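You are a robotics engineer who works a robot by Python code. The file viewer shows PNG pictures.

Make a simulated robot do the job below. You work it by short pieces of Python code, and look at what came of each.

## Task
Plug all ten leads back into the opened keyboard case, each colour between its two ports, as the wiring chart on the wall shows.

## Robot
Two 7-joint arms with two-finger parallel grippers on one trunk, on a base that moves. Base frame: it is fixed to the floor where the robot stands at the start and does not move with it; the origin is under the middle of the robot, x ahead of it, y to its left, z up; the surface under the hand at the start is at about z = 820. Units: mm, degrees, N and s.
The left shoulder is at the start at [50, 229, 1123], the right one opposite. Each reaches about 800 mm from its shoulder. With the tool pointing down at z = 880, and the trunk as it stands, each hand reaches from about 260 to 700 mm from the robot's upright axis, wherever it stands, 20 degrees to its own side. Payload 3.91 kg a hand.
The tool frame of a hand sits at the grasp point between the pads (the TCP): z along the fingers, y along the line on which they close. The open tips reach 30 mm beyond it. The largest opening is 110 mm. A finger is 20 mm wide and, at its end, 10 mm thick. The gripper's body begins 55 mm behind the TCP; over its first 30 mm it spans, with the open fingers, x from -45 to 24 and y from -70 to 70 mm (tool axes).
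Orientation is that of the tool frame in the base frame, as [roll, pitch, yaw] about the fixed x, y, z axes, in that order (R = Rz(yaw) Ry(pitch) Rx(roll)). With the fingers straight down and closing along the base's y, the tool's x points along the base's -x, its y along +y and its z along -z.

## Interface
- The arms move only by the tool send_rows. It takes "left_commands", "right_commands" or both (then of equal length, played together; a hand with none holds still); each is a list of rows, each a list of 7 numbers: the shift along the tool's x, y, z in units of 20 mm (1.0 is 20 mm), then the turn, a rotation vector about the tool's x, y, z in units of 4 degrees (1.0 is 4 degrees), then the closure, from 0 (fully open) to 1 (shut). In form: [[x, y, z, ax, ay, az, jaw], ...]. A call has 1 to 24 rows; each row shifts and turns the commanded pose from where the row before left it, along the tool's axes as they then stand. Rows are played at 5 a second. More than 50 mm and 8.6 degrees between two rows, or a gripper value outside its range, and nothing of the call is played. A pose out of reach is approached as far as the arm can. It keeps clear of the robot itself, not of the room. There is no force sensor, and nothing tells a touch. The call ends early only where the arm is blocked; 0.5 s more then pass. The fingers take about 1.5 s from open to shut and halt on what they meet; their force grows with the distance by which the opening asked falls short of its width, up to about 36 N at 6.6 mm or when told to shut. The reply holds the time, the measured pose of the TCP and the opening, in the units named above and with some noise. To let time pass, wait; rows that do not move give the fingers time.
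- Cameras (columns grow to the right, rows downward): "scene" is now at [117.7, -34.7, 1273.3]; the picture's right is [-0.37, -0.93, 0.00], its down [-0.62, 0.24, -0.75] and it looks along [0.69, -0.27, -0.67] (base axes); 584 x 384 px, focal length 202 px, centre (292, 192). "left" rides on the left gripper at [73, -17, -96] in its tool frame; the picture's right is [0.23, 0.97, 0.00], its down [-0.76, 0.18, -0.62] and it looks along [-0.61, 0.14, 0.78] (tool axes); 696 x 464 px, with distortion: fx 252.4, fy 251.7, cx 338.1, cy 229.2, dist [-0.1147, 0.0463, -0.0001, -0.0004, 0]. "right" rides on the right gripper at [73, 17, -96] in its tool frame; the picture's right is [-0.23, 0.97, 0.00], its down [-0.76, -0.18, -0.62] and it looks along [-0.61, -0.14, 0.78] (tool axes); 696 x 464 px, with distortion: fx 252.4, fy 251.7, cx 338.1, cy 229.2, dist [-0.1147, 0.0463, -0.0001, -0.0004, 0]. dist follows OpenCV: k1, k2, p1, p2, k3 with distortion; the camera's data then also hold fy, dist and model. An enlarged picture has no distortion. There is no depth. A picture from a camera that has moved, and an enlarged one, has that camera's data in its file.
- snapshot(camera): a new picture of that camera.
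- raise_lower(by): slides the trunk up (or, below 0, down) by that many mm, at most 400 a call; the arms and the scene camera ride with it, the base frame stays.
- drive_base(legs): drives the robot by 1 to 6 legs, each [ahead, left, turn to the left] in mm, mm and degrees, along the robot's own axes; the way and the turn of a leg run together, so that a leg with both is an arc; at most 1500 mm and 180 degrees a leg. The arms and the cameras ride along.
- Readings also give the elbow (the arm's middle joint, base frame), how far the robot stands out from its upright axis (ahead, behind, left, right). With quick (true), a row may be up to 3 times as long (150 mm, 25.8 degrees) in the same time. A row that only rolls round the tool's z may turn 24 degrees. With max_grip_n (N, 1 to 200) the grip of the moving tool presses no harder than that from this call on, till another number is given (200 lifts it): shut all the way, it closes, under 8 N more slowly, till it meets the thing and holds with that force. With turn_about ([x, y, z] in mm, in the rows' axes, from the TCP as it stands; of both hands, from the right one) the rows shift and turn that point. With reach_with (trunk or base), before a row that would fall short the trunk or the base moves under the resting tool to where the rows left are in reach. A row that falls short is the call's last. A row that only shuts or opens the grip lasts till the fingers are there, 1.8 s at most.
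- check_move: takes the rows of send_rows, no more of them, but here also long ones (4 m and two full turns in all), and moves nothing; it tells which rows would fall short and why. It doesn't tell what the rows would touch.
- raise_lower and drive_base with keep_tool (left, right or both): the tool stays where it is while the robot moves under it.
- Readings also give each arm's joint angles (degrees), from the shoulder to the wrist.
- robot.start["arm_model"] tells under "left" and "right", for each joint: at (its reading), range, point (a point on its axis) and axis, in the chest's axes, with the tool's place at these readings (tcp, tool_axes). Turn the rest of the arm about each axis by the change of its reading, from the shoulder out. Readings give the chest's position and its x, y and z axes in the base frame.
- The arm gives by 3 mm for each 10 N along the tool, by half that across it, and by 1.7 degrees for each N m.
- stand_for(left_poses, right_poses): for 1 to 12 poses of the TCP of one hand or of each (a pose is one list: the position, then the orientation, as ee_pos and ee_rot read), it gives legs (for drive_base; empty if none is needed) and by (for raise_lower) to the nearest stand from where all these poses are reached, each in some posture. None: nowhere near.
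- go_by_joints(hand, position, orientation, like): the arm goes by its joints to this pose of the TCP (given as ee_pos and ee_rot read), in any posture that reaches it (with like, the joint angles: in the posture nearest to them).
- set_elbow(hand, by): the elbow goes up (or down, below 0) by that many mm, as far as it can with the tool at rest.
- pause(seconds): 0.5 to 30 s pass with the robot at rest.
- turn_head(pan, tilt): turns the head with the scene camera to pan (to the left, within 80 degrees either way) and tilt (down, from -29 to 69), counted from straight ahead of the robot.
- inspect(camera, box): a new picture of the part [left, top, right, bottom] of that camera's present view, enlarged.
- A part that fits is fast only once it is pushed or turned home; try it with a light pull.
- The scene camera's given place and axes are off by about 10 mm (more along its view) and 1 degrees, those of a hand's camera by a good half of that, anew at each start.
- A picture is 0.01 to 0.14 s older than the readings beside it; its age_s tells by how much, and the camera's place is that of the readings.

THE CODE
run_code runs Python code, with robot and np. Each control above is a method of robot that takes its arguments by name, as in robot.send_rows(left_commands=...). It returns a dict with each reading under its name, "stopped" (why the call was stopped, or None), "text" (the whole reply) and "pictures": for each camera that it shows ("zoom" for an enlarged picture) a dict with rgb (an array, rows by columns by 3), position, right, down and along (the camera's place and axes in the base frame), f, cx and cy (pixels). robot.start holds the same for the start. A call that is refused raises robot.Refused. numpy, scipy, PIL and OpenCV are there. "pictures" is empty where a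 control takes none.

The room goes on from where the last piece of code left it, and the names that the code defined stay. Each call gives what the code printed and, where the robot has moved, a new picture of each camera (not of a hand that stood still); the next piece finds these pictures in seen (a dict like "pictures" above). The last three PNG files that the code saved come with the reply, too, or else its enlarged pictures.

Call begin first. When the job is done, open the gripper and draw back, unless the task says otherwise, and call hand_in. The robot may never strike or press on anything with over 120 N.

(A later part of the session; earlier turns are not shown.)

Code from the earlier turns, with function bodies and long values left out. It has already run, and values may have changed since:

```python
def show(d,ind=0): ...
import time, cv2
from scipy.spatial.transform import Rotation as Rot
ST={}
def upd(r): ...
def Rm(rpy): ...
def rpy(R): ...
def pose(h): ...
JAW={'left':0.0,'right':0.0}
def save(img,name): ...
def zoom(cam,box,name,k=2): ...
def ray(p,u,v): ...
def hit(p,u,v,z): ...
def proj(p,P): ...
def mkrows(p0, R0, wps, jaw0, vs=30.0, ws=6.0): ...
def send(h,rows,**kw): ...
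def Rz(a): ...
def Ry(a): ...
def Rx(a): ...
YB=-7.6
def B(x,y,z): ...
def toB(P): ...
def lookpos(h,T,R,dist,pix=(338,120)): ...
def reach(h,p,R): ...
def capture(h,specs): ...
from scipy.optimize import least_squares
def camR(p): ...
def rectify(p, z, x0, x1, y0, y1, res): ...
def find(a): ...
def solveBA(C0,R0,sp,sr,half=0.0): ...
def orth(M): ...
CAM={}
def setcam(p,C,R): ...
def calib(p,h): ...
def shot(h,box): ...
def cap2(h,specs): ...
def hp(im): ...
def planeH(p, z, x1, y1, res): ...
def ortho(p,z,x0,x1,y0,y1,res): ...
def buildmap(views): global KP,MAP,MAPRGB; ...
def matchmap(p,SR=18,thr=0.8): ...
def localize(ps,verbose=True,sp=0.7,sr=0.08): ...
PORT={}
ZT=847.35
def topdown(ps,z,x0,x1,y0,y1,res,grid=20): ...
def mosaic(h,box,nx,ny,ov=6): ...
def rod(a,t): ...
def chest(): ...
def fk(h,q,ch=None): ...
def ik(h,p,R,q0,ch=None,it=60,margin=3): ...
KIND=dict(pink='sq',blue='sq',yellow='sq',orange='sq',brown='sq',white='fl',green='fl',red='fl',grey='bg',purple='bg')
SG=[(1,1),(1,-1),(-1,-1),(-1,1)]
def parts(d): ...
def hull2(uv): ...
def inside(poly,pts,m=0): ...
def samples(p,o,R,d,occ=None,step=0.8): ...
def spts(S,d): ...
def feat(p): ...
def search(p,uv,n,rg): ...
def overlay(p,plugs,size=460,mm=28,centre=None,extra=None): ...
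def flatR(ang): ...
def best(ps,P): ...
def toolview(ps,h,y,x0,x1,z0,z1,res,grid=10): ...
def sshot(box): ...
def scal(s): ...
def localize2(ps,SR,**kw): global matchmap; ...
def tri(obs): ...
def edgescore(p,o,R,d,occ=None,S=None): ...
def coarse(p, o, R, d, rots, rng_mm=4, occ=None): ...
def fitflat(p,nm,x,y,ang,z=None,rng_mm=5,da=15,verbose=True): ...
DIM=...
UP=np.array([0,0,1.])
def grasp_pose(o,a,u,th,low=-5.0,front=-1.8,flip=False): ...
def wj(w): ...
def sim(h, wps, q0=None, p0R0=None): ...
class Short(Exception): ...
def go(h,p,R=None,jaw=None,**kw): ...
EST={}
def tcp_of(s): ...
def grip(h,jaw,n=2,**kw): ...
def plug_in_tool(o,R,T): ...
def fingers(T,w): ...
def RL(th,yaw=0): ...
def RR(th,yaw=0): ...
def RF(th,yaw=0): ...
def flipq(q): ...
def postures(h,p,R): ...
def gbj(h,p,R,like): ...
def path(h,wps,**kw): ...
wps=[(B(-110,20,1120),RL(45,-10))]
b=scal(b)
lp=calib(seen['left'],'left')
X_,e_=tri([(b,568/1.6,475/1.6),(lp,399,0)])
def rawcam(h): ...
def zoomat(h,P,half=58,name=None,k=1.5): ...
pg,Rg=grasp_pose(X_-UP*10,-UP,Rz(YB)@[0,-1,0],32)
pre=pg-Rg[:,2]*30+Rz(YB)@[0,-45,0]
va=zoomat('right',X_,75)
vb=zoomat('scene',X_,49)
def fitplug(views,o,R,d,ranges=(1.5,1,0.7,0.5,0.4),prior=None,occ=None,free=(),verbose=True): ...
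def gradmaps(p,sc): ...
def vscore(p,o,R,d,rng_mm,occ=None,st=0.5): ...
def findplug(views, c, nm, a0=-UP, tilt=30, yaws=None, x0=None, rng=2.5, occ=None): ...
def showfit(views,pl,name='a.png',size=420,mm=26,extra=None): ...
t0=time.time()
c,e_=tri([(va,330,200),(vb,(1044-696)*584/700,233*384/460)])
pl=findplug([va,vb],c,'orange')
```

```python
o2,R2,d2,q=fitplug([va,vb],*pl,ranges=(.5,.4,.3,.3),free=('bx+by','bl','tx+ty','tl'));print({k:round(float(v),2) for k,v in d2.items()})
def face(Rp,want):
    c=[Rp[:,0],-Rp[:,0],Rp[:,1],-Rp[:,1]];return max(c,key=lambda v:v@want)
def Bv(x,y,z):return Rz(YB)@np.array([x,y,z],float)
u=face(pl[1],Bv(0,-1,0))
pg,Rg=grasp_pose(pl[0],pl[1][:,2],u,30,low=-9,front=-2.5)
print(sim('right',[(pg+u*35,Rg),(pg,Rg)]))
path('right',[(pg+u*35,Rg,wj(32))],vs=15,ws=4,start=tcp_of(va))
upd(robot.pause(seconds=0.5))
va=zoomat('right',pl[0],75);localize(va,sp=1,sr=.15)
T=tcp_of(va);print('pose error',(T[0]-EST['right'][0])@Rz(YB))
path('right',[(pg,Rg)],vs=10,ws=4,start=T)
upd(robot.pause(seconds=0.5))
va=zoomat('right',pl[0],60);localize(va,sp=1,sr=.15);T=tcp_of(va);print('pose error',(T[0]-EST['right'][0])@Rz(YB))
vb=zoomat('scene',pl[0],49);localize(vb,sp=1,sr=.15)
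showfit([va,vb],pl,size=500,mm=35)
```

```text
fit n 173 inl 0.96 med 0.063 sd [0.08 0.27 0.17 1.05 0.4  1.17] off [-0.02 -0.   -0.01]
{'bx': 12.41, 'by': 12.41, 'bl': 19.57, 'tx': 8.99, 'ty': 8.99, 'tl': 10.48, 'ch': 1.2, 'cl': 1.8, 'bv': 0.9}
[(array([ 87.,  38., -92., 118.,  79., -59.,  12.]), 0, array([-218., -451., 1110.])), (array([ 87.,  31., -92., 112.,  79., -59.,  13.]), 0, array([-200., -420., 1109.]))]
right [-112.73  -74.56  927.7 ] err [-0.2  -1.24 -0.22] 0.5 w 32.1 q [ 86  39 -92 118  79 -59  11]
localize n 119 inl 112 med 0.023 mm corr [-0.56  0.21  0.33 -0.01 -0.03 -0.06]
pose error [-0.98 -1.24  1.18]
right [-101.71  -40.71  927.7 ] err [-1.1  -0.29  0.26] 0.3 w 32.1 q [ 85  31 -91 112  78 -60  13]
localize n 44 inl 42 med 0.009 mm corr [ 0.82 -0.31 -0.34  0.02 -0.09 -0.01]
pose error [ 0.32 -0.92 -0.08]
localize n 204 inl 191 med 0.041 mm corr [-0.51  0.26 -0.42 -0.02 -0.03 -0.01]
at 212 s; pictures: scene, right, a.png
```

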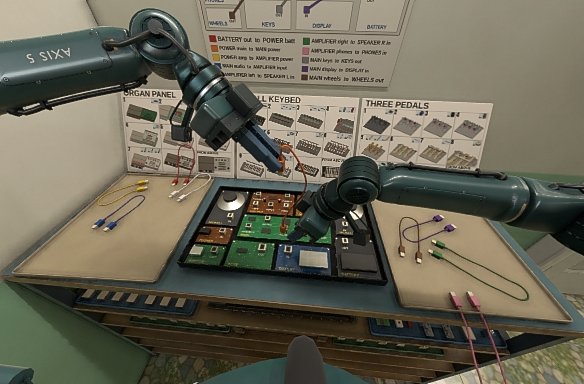

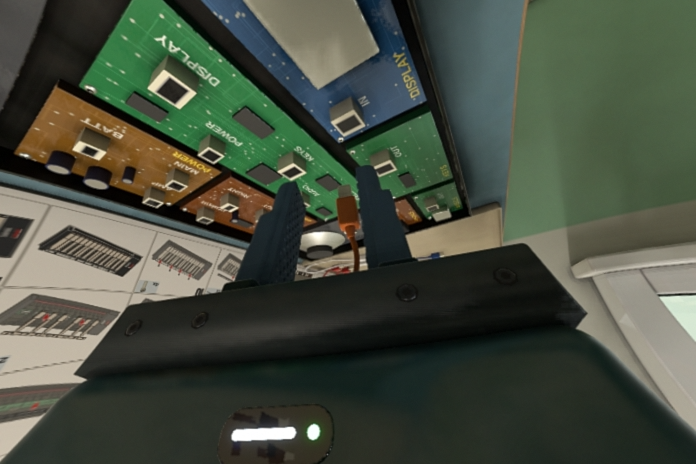

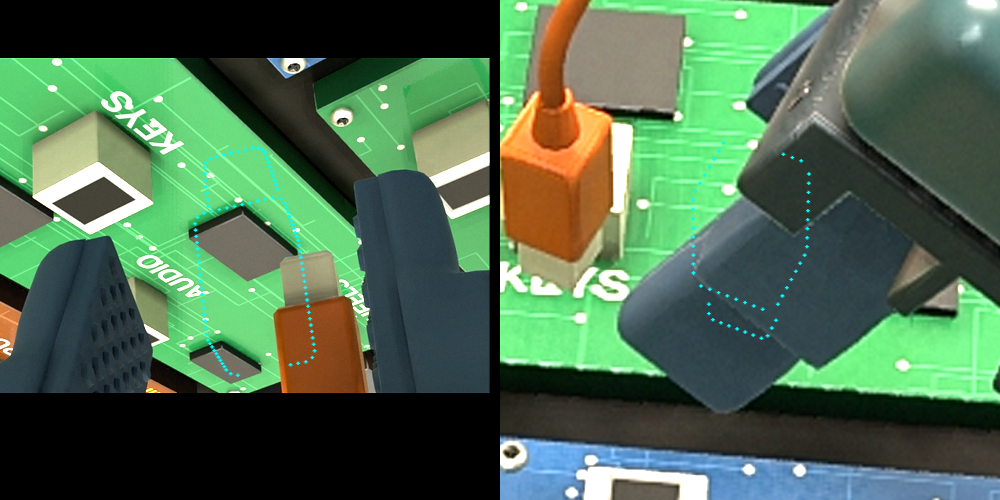

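```python
for k in DIM:DIM[k].update(bl=19.7,tl=10.5)
DIM['sq'].update(bx=12.5,by=12.5,tx=8.9,ty=8.9);DIM['fl'].update(bx=12.5,by=12.5,tx=8.9,ty=4.9);DIM['bg'].update(bx=16.5,by=12.5,tx=12.9,ty=8.9)
def look(h,P,half=None,loc=True):
    v=zoomat(h,P,half or (49 if h=='scene' else 70))
    if loc and localize(v,sp=1,sr=.15,verbose=False) is not None:v['sig']=0.15
    return v
pg,Rg=grasp_pose(pl[0],pl[1][:,2],u,43,low=-8,front=-2.5)
path('right',[(pg+u*45,Rg)],vs=15,ws=4,start=T)
upd(robot.pause(seconds=3))
va=look('right',pl[0]);vb=look('scene',pl[0])
pl=findplug([va,vb],pl[0]-10*pl[1][:,2],'orange',pl[1][:,2],10,[-15,0,15],pl[1][:,0],rng=5)
u=face(pl[1],Bv(0,-1,0))
pg,Rg=grasp_pose(pl[0],pl[1][:,2],u,43,low=-8,front=-2.5)
path('right',[(pg,Rg)],vs=8,ws=3,start=tcp_of(va))
upd(robot.pause(seconds=1))
va=look('right',pl[0],60);vb=look('scene',pl[0])
showfit([va,vb],pl,size=500,mm=35)
```

```text
right [-120.19  -88.17  925.2 ] err [-2.58 -0.71 -0.59] 0.2 w 32.1 q [ 80  48 -92 124  72 -44   9]
fit n 166 inl 0.93 med 0.070 sd [0.14 0.2  0.1  0.63 0.51 0.6 ] off [ 0.   -0.01  0.  ]
orange o [-97.44 -23.91 894.44] axis [-0.    0.01 -1.  ] x [ 0.93 -0.36 -0.  ] score 0.93
right [-102.94  -42.08  924.9 ] err [ 1.26 -0.48  0.35] 0.2 w 32.1 q [ 79  39 -90 118  69 -45  15]
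at 219 s; pictures: scene, right, a.png
```

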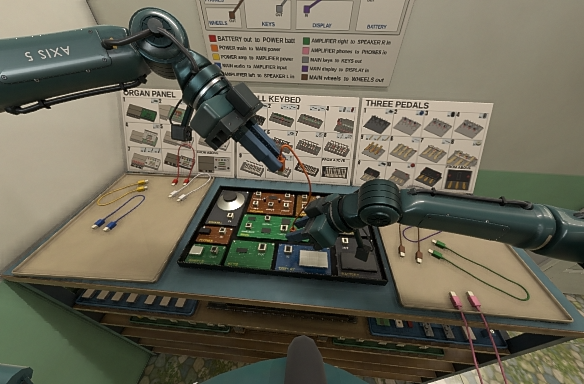

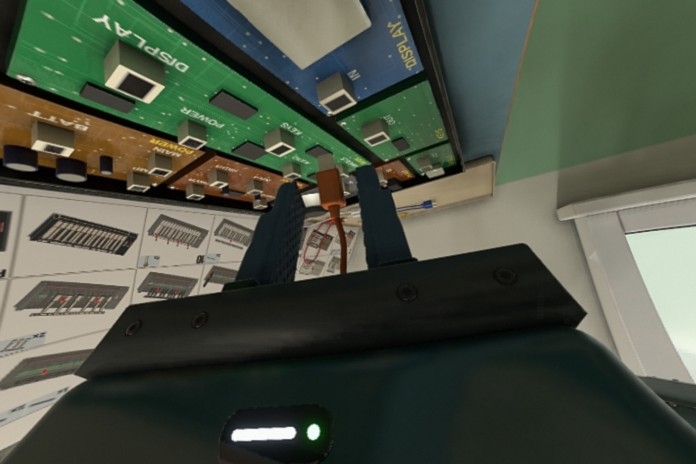

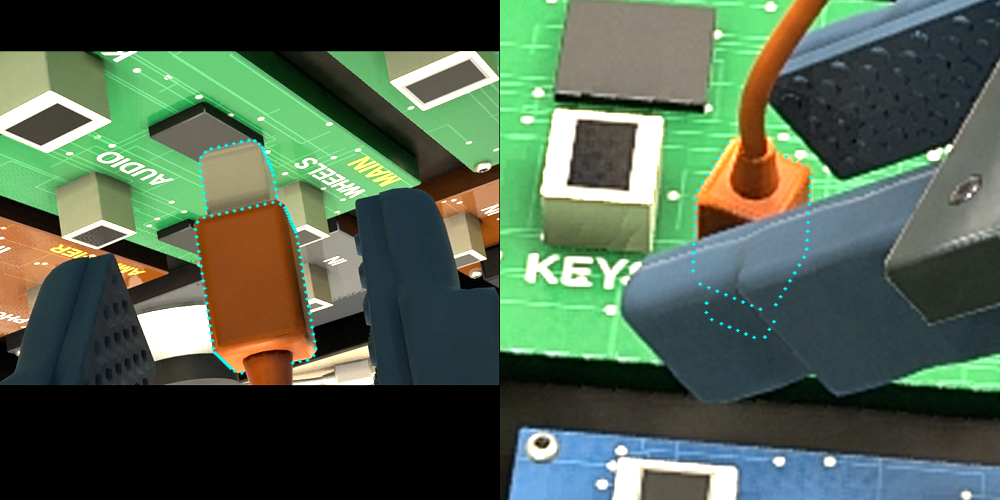

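```python
def boxes(w):
    b=[((-24,-70,-100),(24,70,-55)),((-45,-45,-92),(-24,45,-60))]
    for s in(1,-1):
        b.append(((-10.3,min(s*(w/2+.2),s*(w/2+11.5)),-55),(10.3,max(s*(w/2+.2),s*(w/2+11.5)),30.3)))
        b.append(((-10.3,min(s*(w/2+.2),s*(w/2+16.5)),-55),(10.3,max(s*(w/2+.2),s*(w/2+16.5)),3)))
    return np.array(b,float)
def occluder(T,w):
    bx=boxes(w)
    def occ(p,P):
        a=(P-T[0])@T[1];c=(p['position']-T[0])@T[1];dv=c-a;dv[np.abs(dv)<1e-9]=1e-9
        t0=(bx[None,:,0]-a[:,None])/dv[:,None];t1=(bx[None,:,1]-a[:,None])/dv[:,None]
        lo=np.minimum(t0,t1).max(2);hi_=np.maximum(t0,t1).min(2)
        return ((lo<hi_)&(hi_>0)&(lo<1)).any(1)
    return occ
HELD={}
def inhand(h,others=(),name=None,verbose=True,ranges=(1.2,.8,.6,.4,.4)):
    H=HELD[h];d=DIM[KIND[H['nm']]];P,R=pose(h);o=P+R@H['o']
    v=look(h,o,58);T=tcp_of(v);vs=[v]+[look(c,o,58 if c!='scene' else 49) for c in others]
    o,Rp=T[0]+T[1]@H['o'],T[1]@H['R'];k=int(np.argmax(np.abs(H['R'][1])));w=d['bx'] if k==0 else d['by']
    occ=occluder(T,w);a0=H['R'][:,2].copy()
    def prior(o,Rp):
        ot,Rt=plug_in_tool(o,Rp,T);n=Rt[:,k]
        return [(ot[1]-10*Rt[1,2]-YOFF[h])/0.15,n[0]/0.012,n[2]/0.012,np.cross(Rt[:,2],a0)[1]/np.radians(H.get('sth',3))]
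    o,Rp,d,q=fitplug(vs,o,Rp,d,ranges=ranges,prior=prior,occ=occ,verbose=verbose)
    ot,Rt=plug_in_tool(o,Rp,T)
    if verbose:print(h,'in hand',ot,'tip',ot+Rt[:,2]*d['tl'],'theta %.1f'%np.degrees(np.arctan2(Rt[0,2],Rt[2,2])),'n',Rt[:,k],'loc',[x.get('sig') for x in vs])
    if name:showfit(vs,(o,Rp,d),name,size=440,mm=22)
    return ot,Rt,vs,q
YOFF={'left':0.,'right':0.}
T=tcp_of(va);ot,Rt=plug_in_tool(pl[0],pl[1],T);ot[1]=0;print('expected',ot,np.degrees(np.arctan2(Rt[0,2],Rt[2,2])))
HELD['right']=dict(nm='orange',o=ot,R=Rt)
grip('right',1.0)
r1=inhand('right',(),'a.png')
pg_,Rg_=grasp_pose(np.zeros(3),flatR(0)[:,2],UP,45);ot,Rt=plug_in_tool(np.zeros(3),flatR(0),(pg_,Rg_));print('expected',ot)
HELD['left']=dict(nm='orange',o=ot,R=Rt)
r2=inhand('left',());r3=inhand('left',('scene',),'b.png')
```

```text
expected [ 6.76  0.   35.47] 43.01885445067921
right width 11.3
fit n 91 inl 0.96 med 0.050 sd [0.35 0.46 0.24 0.96 0.67 0.56] off []
right in hand [ 6.92 -0.03 35.21] tip [14.03 -0.05 42.94] theta 42.6 n [ 0. -1. -0.] loc [0.15]
expected [ 4.81  0.   36.27]
fit n 85 inl 0.92 med 0.052 sd [0.14 0.72 0.27 1.07 0.39 0.58] off []
left in hand [ 3.71 -0.03 37.21] tip [11.21 -0.01 44.56] theta 45.6 n [-0. -1.  0.] loc [None]
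fit n 152 inl 0.77 med 0.089 sd [0.06 0.17 0.08 0.55 0.32 0.53] off [ 0.08 -0.    0.12]
left in hand [ 4.26 -0.17 35.98] tip [11.65 -0.18 43.44] theta 44.7 n [-0. -1.  0.] loc [None, 0.15]
at 220 s; pictures: scene, right, a.png, b.png
```

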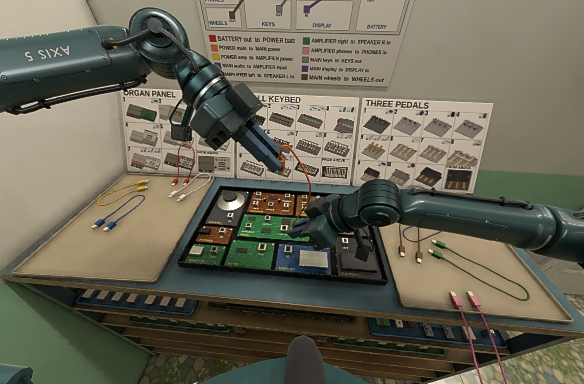

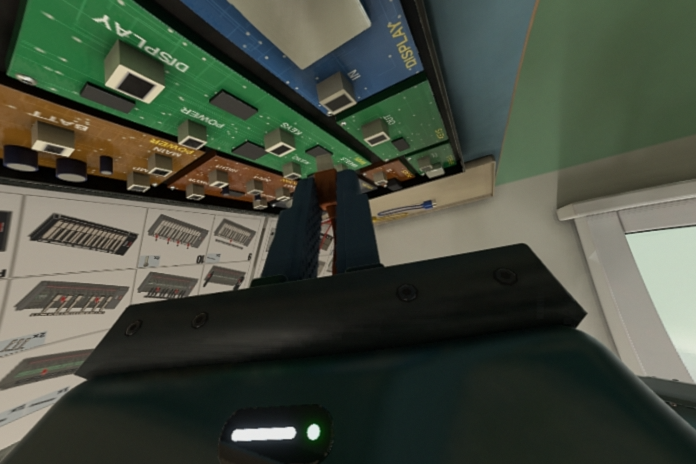

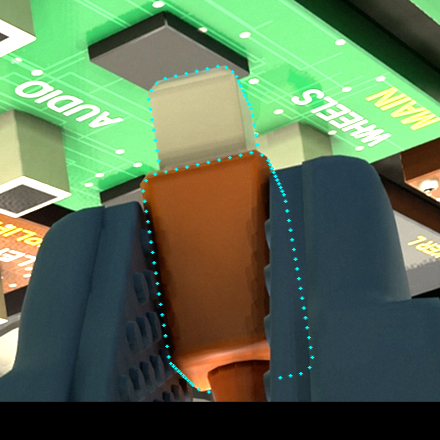

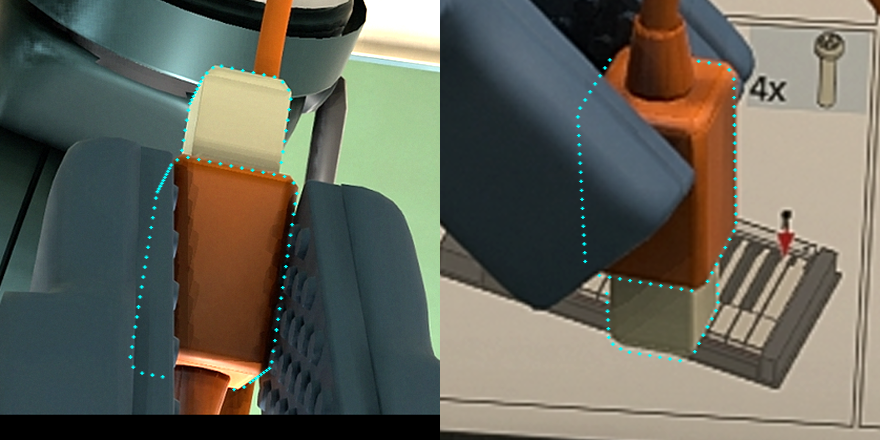

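```python
HELD['right'].update(o=r1[0],R=r1[1],sth=1.5);HELD['left'].update(o=r3[0],R=r3[1],sth=1.5)
def tool_for(h,ob,side,yaw=0):
    # tool pose that stands the held plug upright with its shoulder at bench point ob; side: bench direction the hand leans to
    H=HELD[h];best_=None
    for a in((0,90,180,270) if KIND[H['nm']]=='sq' else(0,180)):
        Rw=Rz(YB+0.1+a+yaw)@np.diag([1.,-1,-1]);Rt=Rw@H['R'].T;sc=-Rt[:,2]@Bv(*side,0)
        if best_ is None or sc>best_[0]:best_=(sc,Rt)
    R=best_[1];return B(*ob)-R@H['o'],R
def both(L,Rr,vs=15.,ws=4.,start={}):
    # L, Rr: equally long lists of (p,R)
    rows={'left':[],'right':[]};cur={h:start.get(h) or pose(h) for h in rows}
    for wl,wr in zip(L,Rr):
        n=max(len(mkrows(*cur[h],[(w[0],w[1],None)],JAW[h],vs,ws)) for h,w in(('left',wl),('right',wr)))
        for h,w in(('left',wl),('right',wr)):
            rows[h]+=mkrows(*cur[h],[(w[0],w[1],None,n)],JAW[h],vs,ws);cur[h]=(np.array(w[0]),w[1])
    for i in range(0,len(rows['left']),24):
        kw={h+'_commands':rows[h][i:i+24] for h in rows};t=robot.check_move(**kw)['text']
        if not t.startswith('every'):raise Short(t)
        r=upd(robot.send_rows(**kw))
        if r['stopped']:raise Short(r['text'][:700])
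    for h in rows:
        EST[h]=cur[h];e=pose(h)[0]-cur[h][0];print(h,toB(pose(h)[0]),'err',e@Rz(YB),'q',np.round(ST[h+'_joint angles']).astype(int))
        if np.linalg.norm(e)>7:raise Short(h+' off')
def plugw(h):
    P,R=pose(h);return toB(P+R@HELD[h]['o'])
pt=PORT['orange1']
L=[tool_for('left',(0,-20,1000),(0,1)),tool_for('left',(pt['x'],pt['y'],ZT+40),(0,1))]
Rr=[tool_for('right',(-40,-130,920),(0,-1)),tool_for('right',(0,-190,930),(0,-1))]
print(sim('left',L),sim('right',Rr))
both(L,Rr)
upd(robot.turn_head(pan=0,tilt=45));upd(robot.pause(seconds=1))
r3=inhand('left',('scene',),'b.png')
zoomat('scene',B(30,-80,880),90,'a.png',1.6);
```

```text
[(array([ 102.,   35., -101.,   85.,  -45.,   56.,  126.]), 0, array([-215.,  345., 1176.])), (array([  88.,   24., -101.,   66.,  -46.,   53.,  113.]), 0, array([-183.,  289., 1112.]))] [(array([ 82.,  48., -86.,  97., 116., -59., -50.]), 0, array([-250., -491., 1098.])), (array([ 82.,  49., -83.,  85., 122., -67., -62.]), 0, array([-254., -496., 1100.]))]
left [ 49.05 -25.13 915.1 ] err [ 0.45  0.43 -0.81] q [  87   24 -100   66  -47   53  114]
right [   0.66 -208.34  961.9 ] err [0.53 0.4  1.3 ] q [ 79  48 -78  84 119 -70 -61]
fit n 111 inl 0.87 med 0.088 sd [0.05 0.35 0.14 0.89 0.29 0.57] off [-0.  0. -0.]
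left in hand [ 3.64  0.03 37.38] tip [11.14  0.08 44.73] theta 45.5 n [-0.   -1.    0.01] loc [0.15, 0.15]
at 226 s; pictures: scene, right, left, b.png, a.png
```

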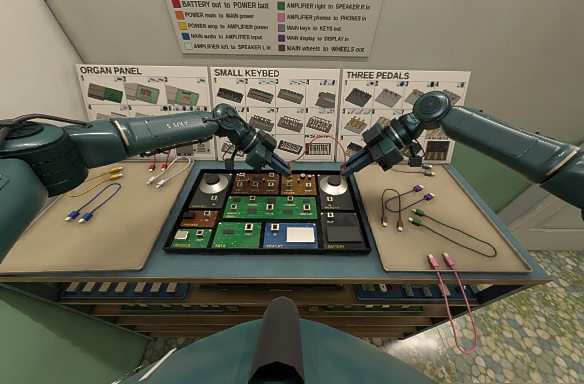

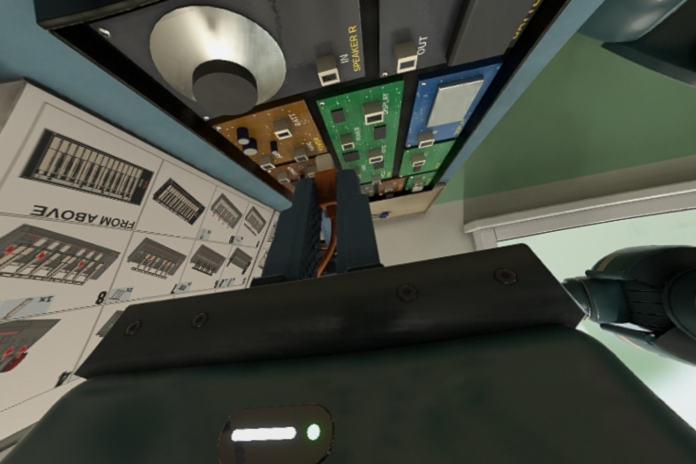

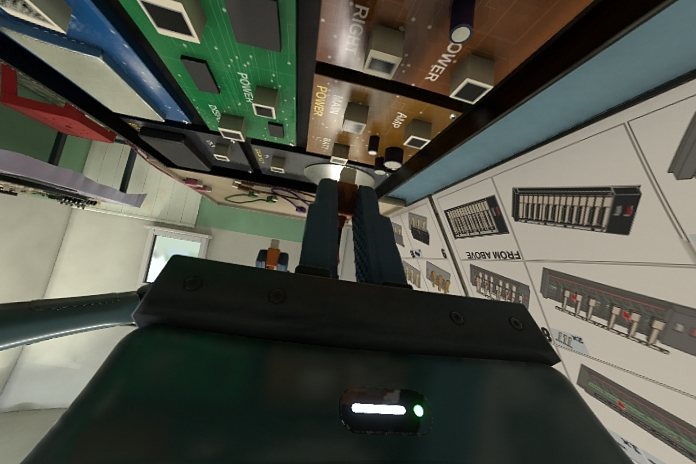

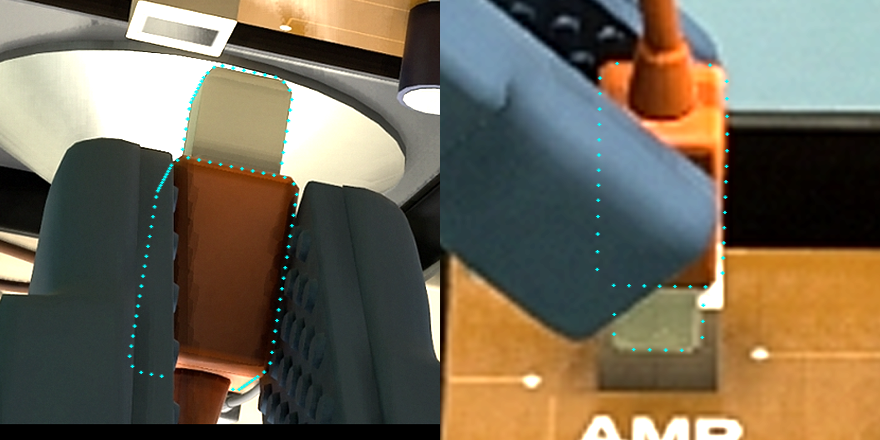

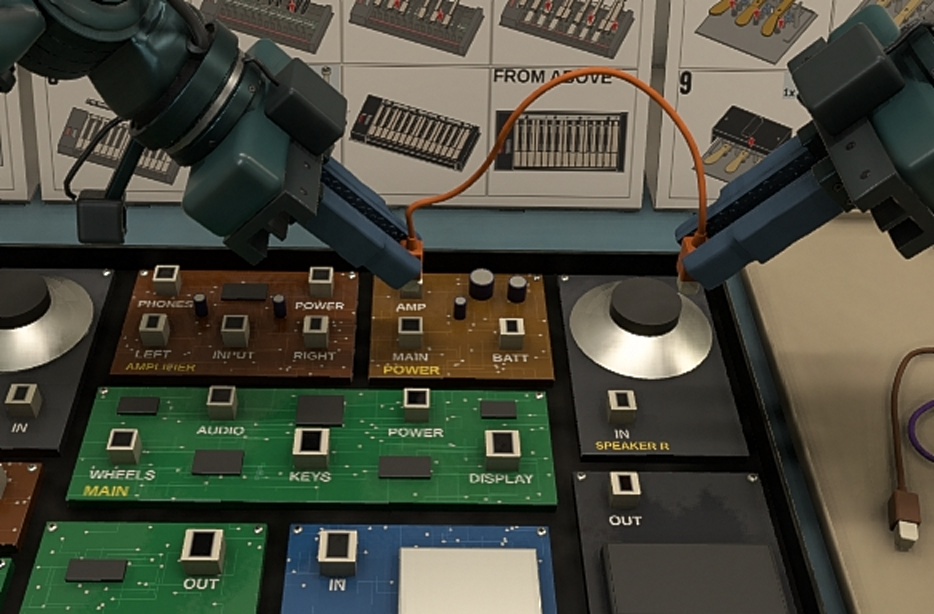

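```python
HELD['left'].update(o=r3[0],R=r3[1])
def portpoly(n):
    p=PORT[n];out=[]
    for a,b in((p['hole'][0]/2,p['hole'][1]/2),(p['out']/2,p['out']/2)):
        out.append(np.array([B(p['x']+sx*a,p['y']+sy*b,ZT) for sx,sy in SG]))
    return out
def locate(h,verbose=True):
    # true tool pose from the own camera against the boards
    H=HELD.get(h);P,R=pose(h);o=P+R@(H['o'] if H else np.array([5,0,36.]))
    v=zoomat(h,o,58);u0,v0=proj(rawcam(h),o)[0]
    w=shot(h,[u0-150,max(0,v0-185),u0+150,max(0,v0-185)+200]);setcam(w,v['position'],camR(v))
    x=localize([v,w],verbose=verbose,sp=0.8,sr=0.1)
    v['sig']=0.15 if x is not None else 0.7
    return tcp_of(v),v
def perr(h,T,port):
    H=HELD[h];o=T[0]+T[1]@H['o'];R=T[1]@H['R'];p=PORT[port];tip=toB(o+R[:,2]*10.5)-[p['x'],p['y'],ZT];Rb=Rz(-YB)@R
    yaw=(np.degrees(np.arctan2(Rb[1,0],Rb[0,0]))+45)%90-45
    print('tip vs port',tip,'shoulder h %.2f'%(toB(o)[2]-ZT),'tilt',np.degrees(Rb[:2,2]),'yaw %.1f'%yaw);return tip
def align(h,port,side,hh=14.,n=3,tolr=0.25):
    p=PORT[port];tg=tool_for(h,(p['x'],p['y'],ZT+hh),side)
    for i in range(n+1):
        T,v=locate(h,verbose=(i==0));e=perr(h,T,port)
        if i==n or(np.linalg.norm(e[:2])<tolr and abs(e[2]-hh+10.5)<1):break
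        path(h,[(*tg,None,2)],vs=8,ws=3,start=T,verbose=False);upd(robot.pause(seconds=0.5))
    EST[h]=T
    return T,v
def showport(h,T,v,port,name='a.png',scene=True):
    H=HELD[h];pl_=(T[0]+T[1]@H['o'],T[1]@H['R'],DIM[KIND[H['nm']]]);p=PORT[port];c=B(p['x'],p['y'],ZT+8)
    vs=[v]+([look('scene',c)] if scene else [])
    save(np.hstack([overlay(x,[pl_],460,24,centre=c,extra=portpoly(port)) for x in vs]),name)
T,v=align('left','orange1',(0,1))
showport('left',T,v,'orange1')
```

```text
localize n 182 inl 152 med 0.043 mm corr [ 0.45 -0.6   0.82  0.12 -0.02  0.02]
tip vs port [ 1.23 -1.22 28.17] shoulder h 38.67 tilt [0.34 0.88] yaw 0.5
tip vs port [-1.35  0.32  3.25] shoulder h 13.75 tilt [-0.19  0.34] yaw -0.0
tip vs port [ 0.7  -0.24  3.8 ] shoulder h 14.30 tilt [-0.19 -0.17] yaw -0.0
tip vs port [-0.21 -0.03  4.7 ] shoulder h 15.20 tilt [-0.18 -0.16] yaw -0.0
at 231 s; pictures: scene, left, a.png
```

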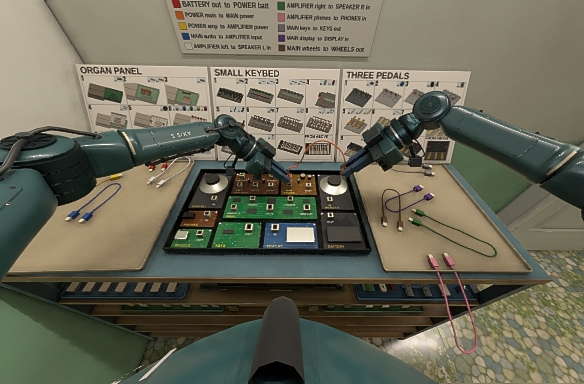

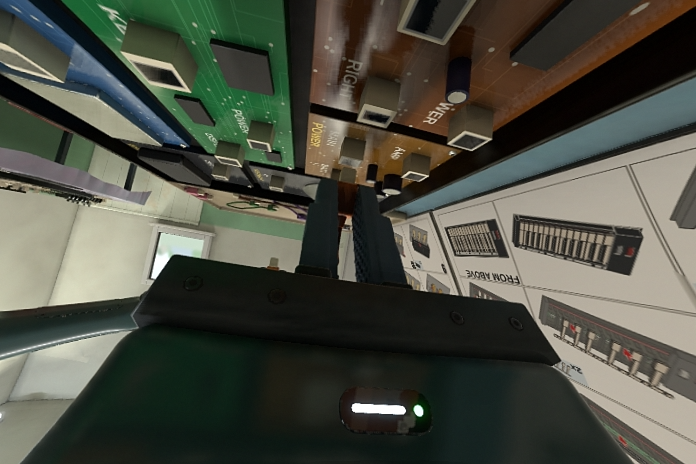

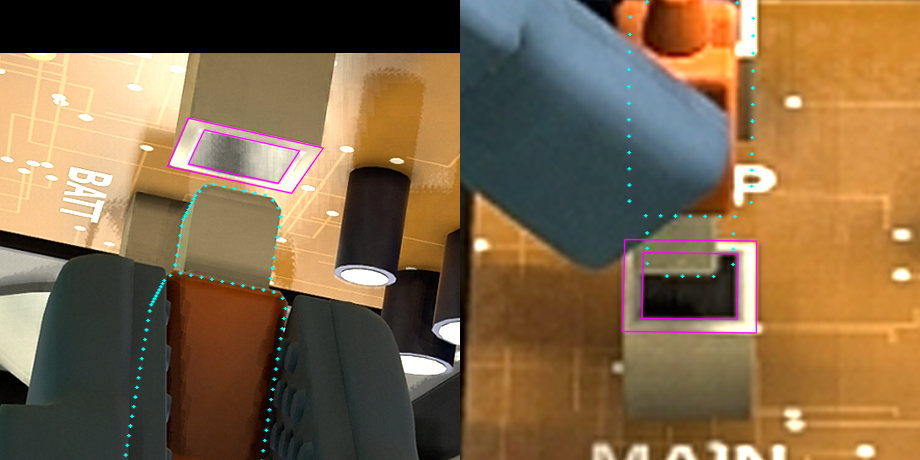

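```python
for i in range(3):
    upd(robot.pause(seconds=0.6));T,v=locate('left',False);perr('left',T,'orange1')
vb=look('scene',B(48,-48,860));H=HELD['left']
o0=T[0]+T[1]@H['o'];dr=(o0-v['position']);dr/=np.linalg.norm(dr)
occ=occluder(T,12.5)
for dl in(-2.5,-2,-1.5,-1,-0.5,0):print(dl,vscore(vb,o0+dr*dl,T[1]@H['R'],DIM['sq'],0.01,occ)[0])
pl=fitplug([v,vb],o0-dr*1.7,T[1]@H['R'],DIM['sq'],ranges=(.5,.4,.3,.3),occ=occ,free=('bx+by','bl','tx+ty','tl'))
ot,Rt=plug_in_tool(pl[0],pl[1],T);print(ot,np.degrees(np.arctan2(Rt[0,2],Rt[2,2])),Rt,pl[2])
showfit([v,vb],pl[:3],size=560,mm=20)
```

```text
tip vs port [-0.23 -0.08  4.63] shoulder h 15.13 tilt [-0.18 -0.17] yaw -0.0
tip vs port [-0.27 -0.13  4.62] shoulder h 15.12 tilt [-0.18 -0.16] yaw -0.0
tip vs port [-0.26 -0.13  4.63] shoulder h 15.13 tilt [-0.18 -0.16] yaw -0.0
-2.5 0.7028765678405762
-2 0.7780336141586304
-1.5 0.7536209225654602
-1 0.5967017412185669
-0.5 0.48153701424598694
0 0.38876187801361084
fit n 104 inl 0.94 med 0.027 sd [0.09 0.56 0.17 1.6  0.67 1.34] off [ 0. -0.  0.]
[ 4.75 -0.37 35.41] 47.115657253768035 [[-0.01  0.68  0.73]
 [-1.   -0.03  0.  ]
 [ 0.02 -0.73  0.68]] {'bx': np.float64(12.566693746064205), 'by': np.float64(12.566693746064205), 'bl': np.float64(19.727402346356165), 'tx': np.float64(8.923113163331845), 'ty': np.float64(8.923113163331845), 'tl': np.float64(10.134492553337578), 'ch': 1.2, 'cl': 1.8, 'bv': 0.9}
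at 232 s; pictures: scene, a.png
```

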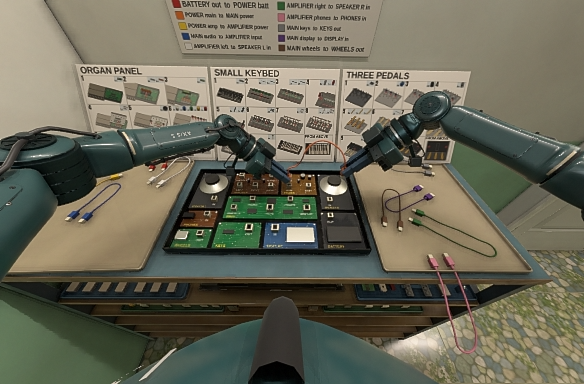

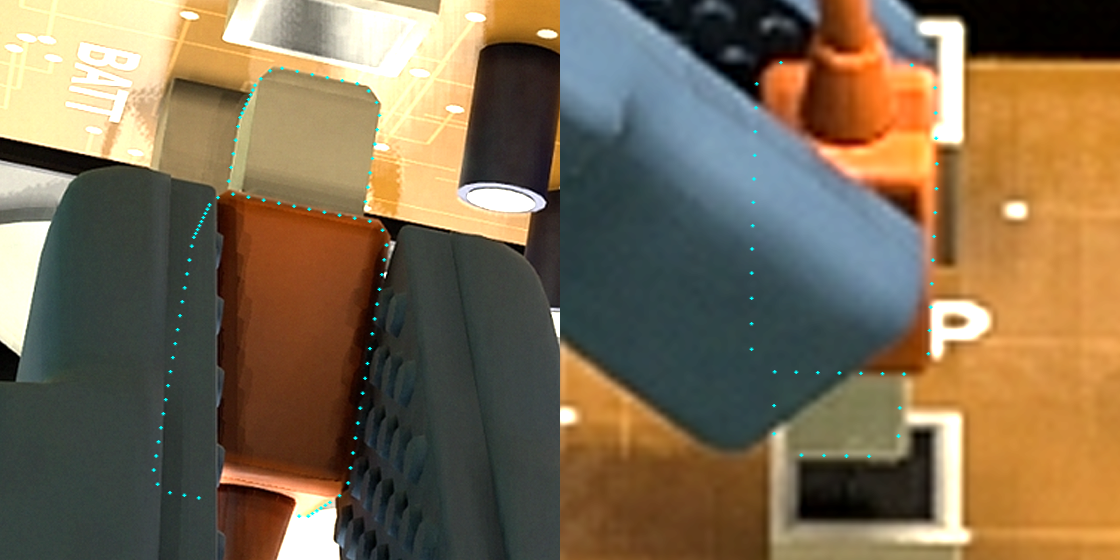

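```python
for k in DIM:DIM[k].update(tl=10.2)
def Rth(th,Rt):
    # snap the in-hand rotation to the pad plane with angle th
    a=np.array([np.sin(np.radians(th)),0,np.cos(np.radians(th))]);k=int(np.argmax(np.abs(Rt[1])));n=np.array([0,np.sign(Rt[1,k]),0.])
    return np.c_[n,np.cross(a,n),a] if k==0 else np.c_[np.cross(n,a),n,a]
YOFF['left']=-0.37
HELD['left'].update(o=ot,R=Rth(46.5,Rt))
T,v=align('left','orange1',(0,1),hh=13,tolr=0.4)
showport('left',T,v,'orange1','a.png')
def down(h,port,side,hh,T,dxy=(0,0)):
    p=PORT[port];tg=tool_for(h,(p['x']+dxy[0],p['y']+dxy[1],ZT+hh),side)
    path(h,[(*tg,None,3)],vs=2.5,ws=3,start=T,verbose=False,check=False,tol=(12,4));upd(robot.pause(seconds=0.5))
    T,v=locate(h,False);perr(h,T,port);return T,v
T,v=down('left','orange1',(0,1),6,T)
showport('left',T,v,'orange1','b.png')
```

```text
localize n 179 inl 151 med 0.044 mm corr [ 0.44 -0.69 -0.57  0.01  0.01  0.03]
tip vs port [-0.69  2.23  5.22] shoulder h 15.72 tilt [-0.45  0.8 ] yaw -0.4
tip vs port [-0.28  0.47  3.02] shoulder h 13.52 tilt [0.04 0.29] yaw 0.1
tip vs port [ 0.47 -0.2   1.74] shoulder h 12.24 tilt [ 0.04 -0.21] yaw 0.1
tip vs port [-0.46 -0.16  2.82] shoulder h 13.32 tilt [ 0.04 -0.21] yaw 0.1
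tip vs port [-0.1   0.82 -2.98] shoulder h 7.52 tilt [-0.09  0.16] yaw -0.1
at 237 s; pictures: scene, left, a.png, b.png
```

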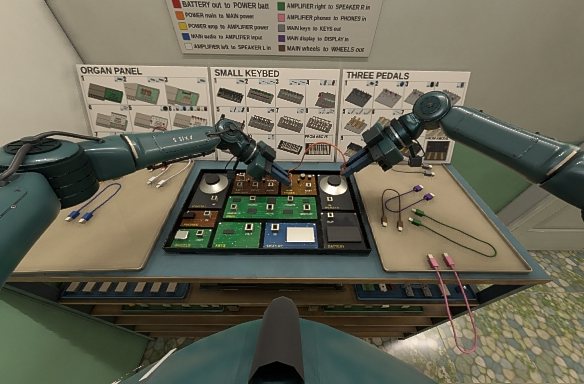

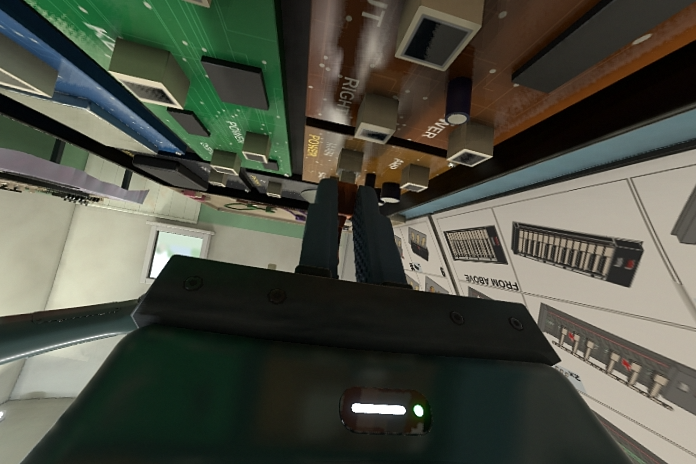

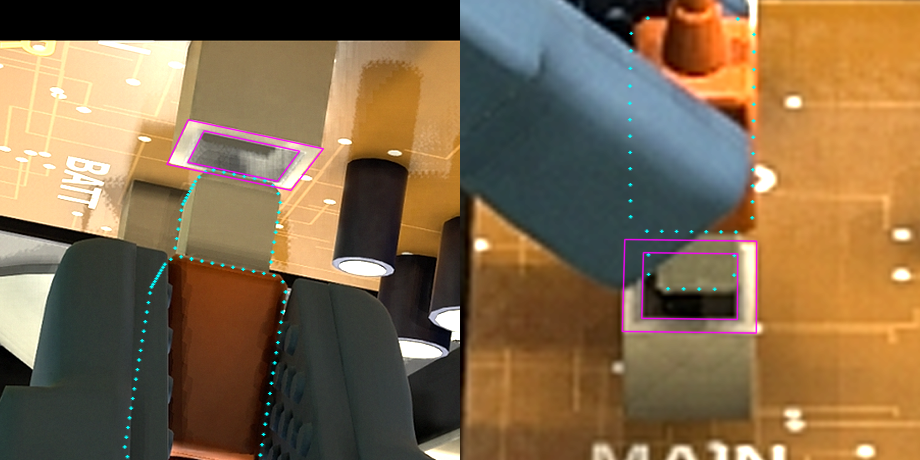

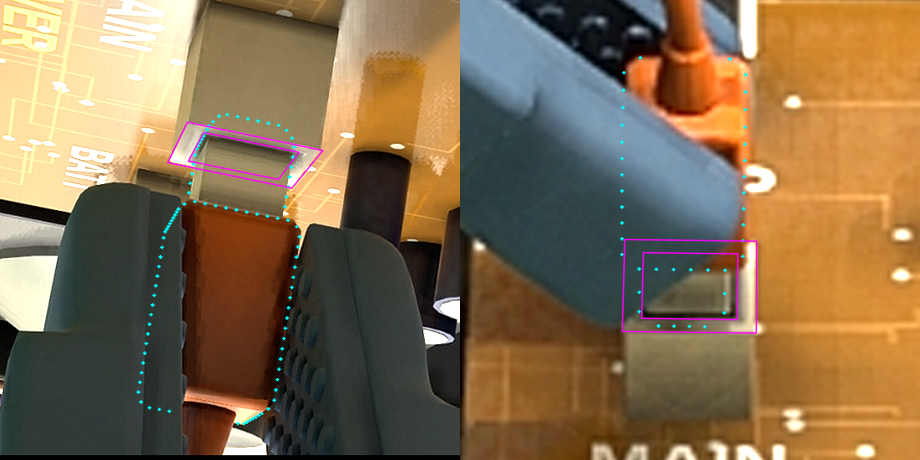

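```python
def rel(h,db,n=3,**kw):
    P,R=pose(h);d=Bv(*db)/n
    r=send(h,[[*map(float,R.T@d/20),0,0,0,JAW[h]]]*n,**kw)
    if r['stopped']:raise Short(r['text'][:500])
cum=0
for db in[(0,-0.6,-4),(0,0,-3),(0,0,-2)]:
    rel('left',db);cum+=db[2];upd(robot.pause(seconds=0.5))
    T,v=locate('left',False);print('cmd',cum,end=' ');perr('left',T,'orange1')
showport('left',T,v,'orange1','b.png')
```

```text
cmd -4 tip vs port [-0.14  0.81 -5.06] shoulder h 5.44 tilt [-0.06  0.05] yaw -0.1
cmd -7 tip vs port [-0.09  0.79 -5.87] shoulder h 4.63 tilt [-0.24  0.06] yaw -0.2
cmd -9 tip vs port [-0.11  0.79 -6.15] shoulder h 4.35 tilt [-0.06 -0.16] yaw -0.1
at 241 s; pictures: scene, left, b.png
```

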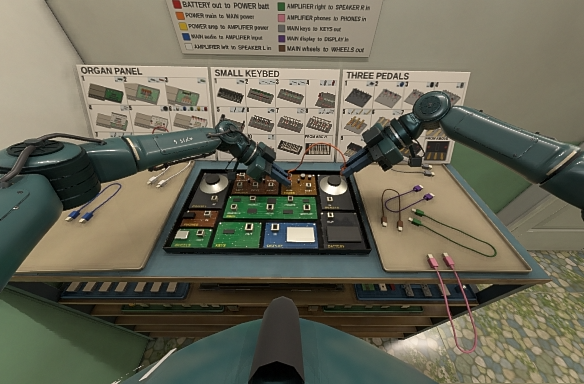

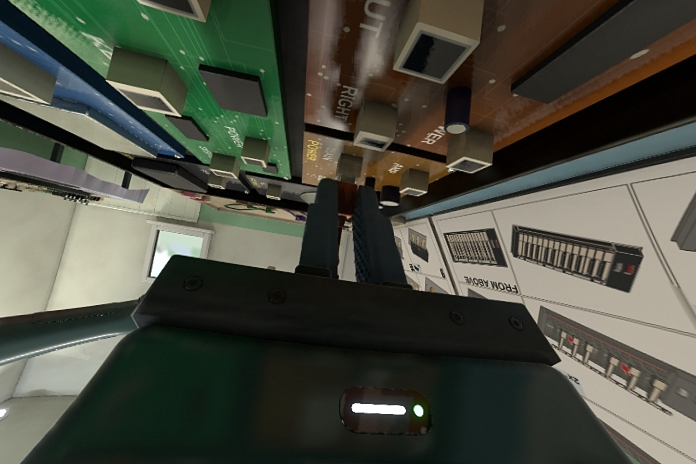

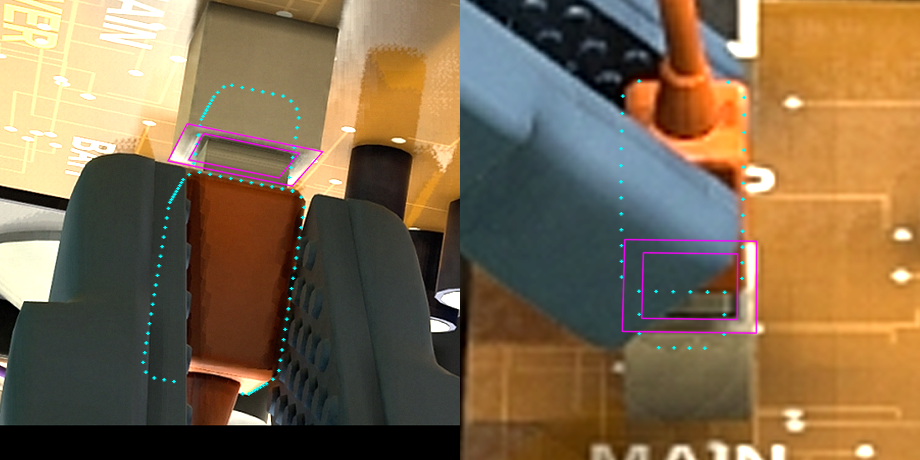

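```python
for db in[(0,-1.5,0),(0,-1,0),(0,-0.5,-2)]:
    rel('left',db);cum+=db[2];upd(robot.pause(seconds=0.5))
    T,v=locate('left',False);print('cmd',cum,end=' ');perr('left',T,'orange1')
showport('left',T,v,'orange1','b.png')
```

```text
cmd -9 tip vs port [-0.11  0.77 -9.06] shoulder h 1.44 tilt [-0.09  0.12] yaw -0.1
cmd -9 tip vs port [-0.1   0.74 -9.43] shoulder h 1.07 tilt [-0.11  0.25] yaw -0.1
cmd -11 tip vs port [ -0.09   0.72 -10.26] shoulder h 0.24 tilt [-0.12  0.29] yaw -0.1
at 245 s; pictures: scene, left, b.png
```

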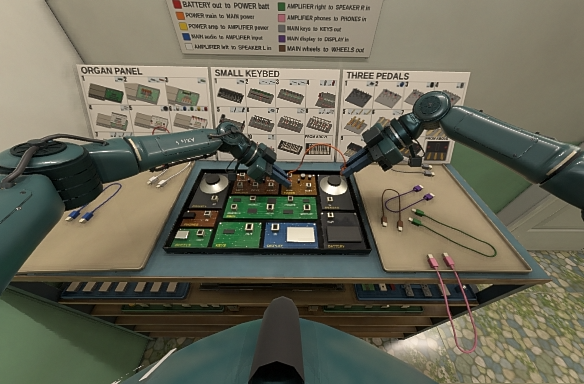

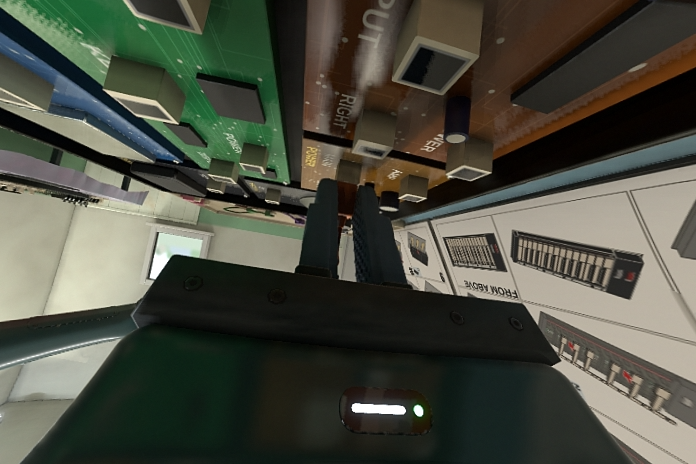

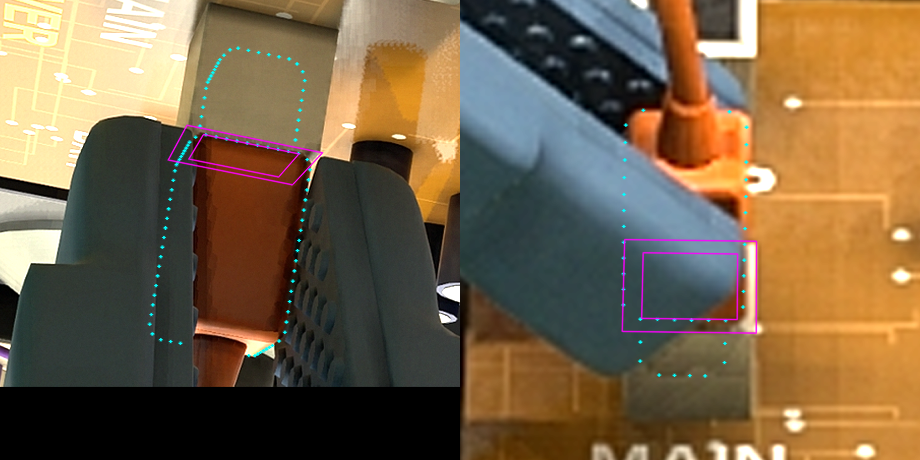

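```python
for db in[(0,-1,-1.5),(0,-1,-1.5),(0,1.5,4),(0,1,3),(0,0,1.5),(0,0,1.0)]:
    rel('left',db);cum+=db[2];upd(robot.pause(seconds=0.5))
    T,v=locate('left',False);print('cmd',cum,end=' ');perr('left',T,'orange1')
showport('left',T,v,'orange1','b.png')
```

```text
cmd -12.5 tip vs port [ -0.07   0.68 -10.31] shoulder h 0.19 tilt [-0.11  0.22] yaw -0.1
cmd -14.0 tip vs port [ -0.04   0.59 -10.38] shoulder h 0.12 tilt [-0.12  0.23] yaw -0.1
cmd -10.0 tip vs port [ -0.04   0.6  -10.38] shoulder h 0.12 tilt [-0.17  0.46] yaw -0.1
cmd -7.0 tip vs port [ -0.06   0.63 -10.36] shoulder h 0.14 tilt [0.   0.63] yaw 0.1
cmd -5.5 tip vs port [ -0.06   0.64 -10.35] shoulder h 0.15 tilt [-0.13  0.62] yaw -0.1
cmd -4.5 tip vs port [ -0.07   0.63 -10.35] shoulder h 0.15 tilt [-0.17  0.78] yaw -0.0
at 252 s; pictures: scene, b.png
```

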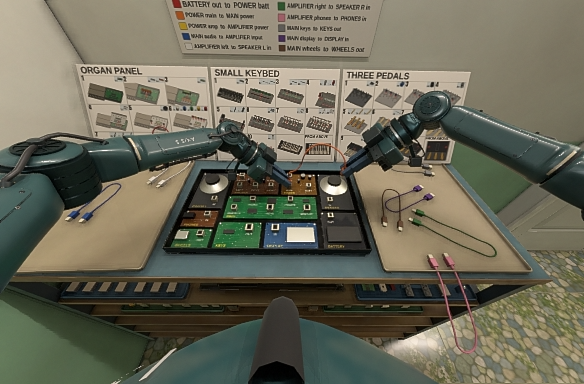

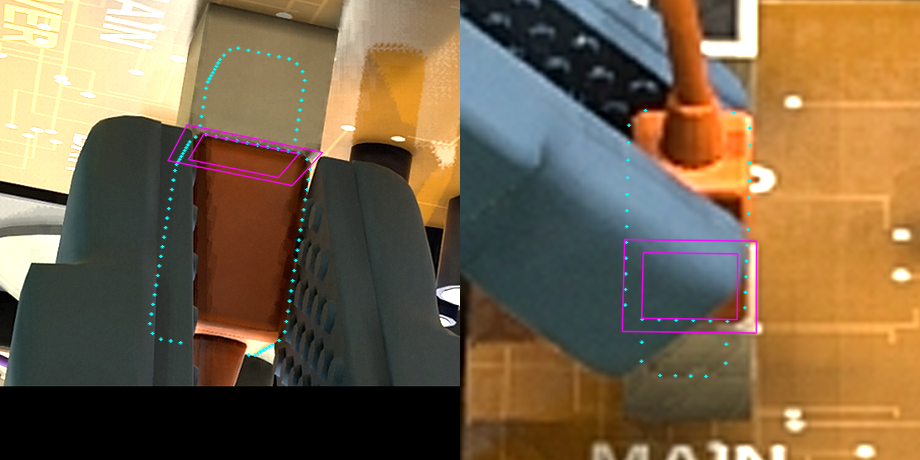

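```python
def release(h,back=45,w=24):
    grip(h,wj(w),2);T,v=locate(h,False);H=HELD.pop(h);print('after release tool at',toB(T[0]))
    P,R=pose(h);u=-R[:,2].copy();u[2]=0;u/=np.linalg.norm(u)
    path(h,[(P-R[:,2]*back*0.5+u*10,R),(P-R[:,2]*back+u*30+UP*20,R)],vs=8,verbose=False)
    return v
rel('left',(0,0,-2))
v=release('left')
c=B(48.35,-47.85,855)
va=look('left',c);vb=look('scene',c)
pl=fitplug([va,vb],B(48.35,-47.5,ZT),Rz(YB)@np.diag([1.,-1,-1]),dict(DIM['sq'],tl=0.6,cl=0.1,ch=0.1))
print(toB(pl[0])-[48.35,-47.85,ZT],Rz(-YB)@pl[1][:,2]);showfit([va,vb],pl[:3],'a.png')
P,R=pose('left');go('left',B(0,130,1000),R)
pt=PORT['orange2'];tg=tool_for('right',(pt['x'],pt['y'],ZT+35),(0,-1))
path('right',[tg],vs=12,ws=3);upd(robot.pause(seconds=0.5))
zoomat('scene',B(30,-60,880),90,'b.png',1.6);
```

```text
left width 23.7
after release tool at [ 49.28 -28.25 873.09]
fit n 111 inl 0.72 med 0.130 sd [0.14 0.43 0.17 1.99 0.65 0.98] off [-0.  0. -0.]
[0.08 1.15 0.49] [ 0.    0.05 -1.  ]
left [ -1.35 130.37 999.6 ] err [-1.35  0.37 -0.4 ] 0.0 w 23.7 q [ 94  51 -96  84 -45  65 112]
right [ -8.51 -68.53 911.9 ] err [ 0.81  2.06 -1.05] 0.3 w 11.3 q [ 77  32 -83  85 109 -57 -48]
at 262 s; pictures: scene, right, left, a.png, b.png
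```

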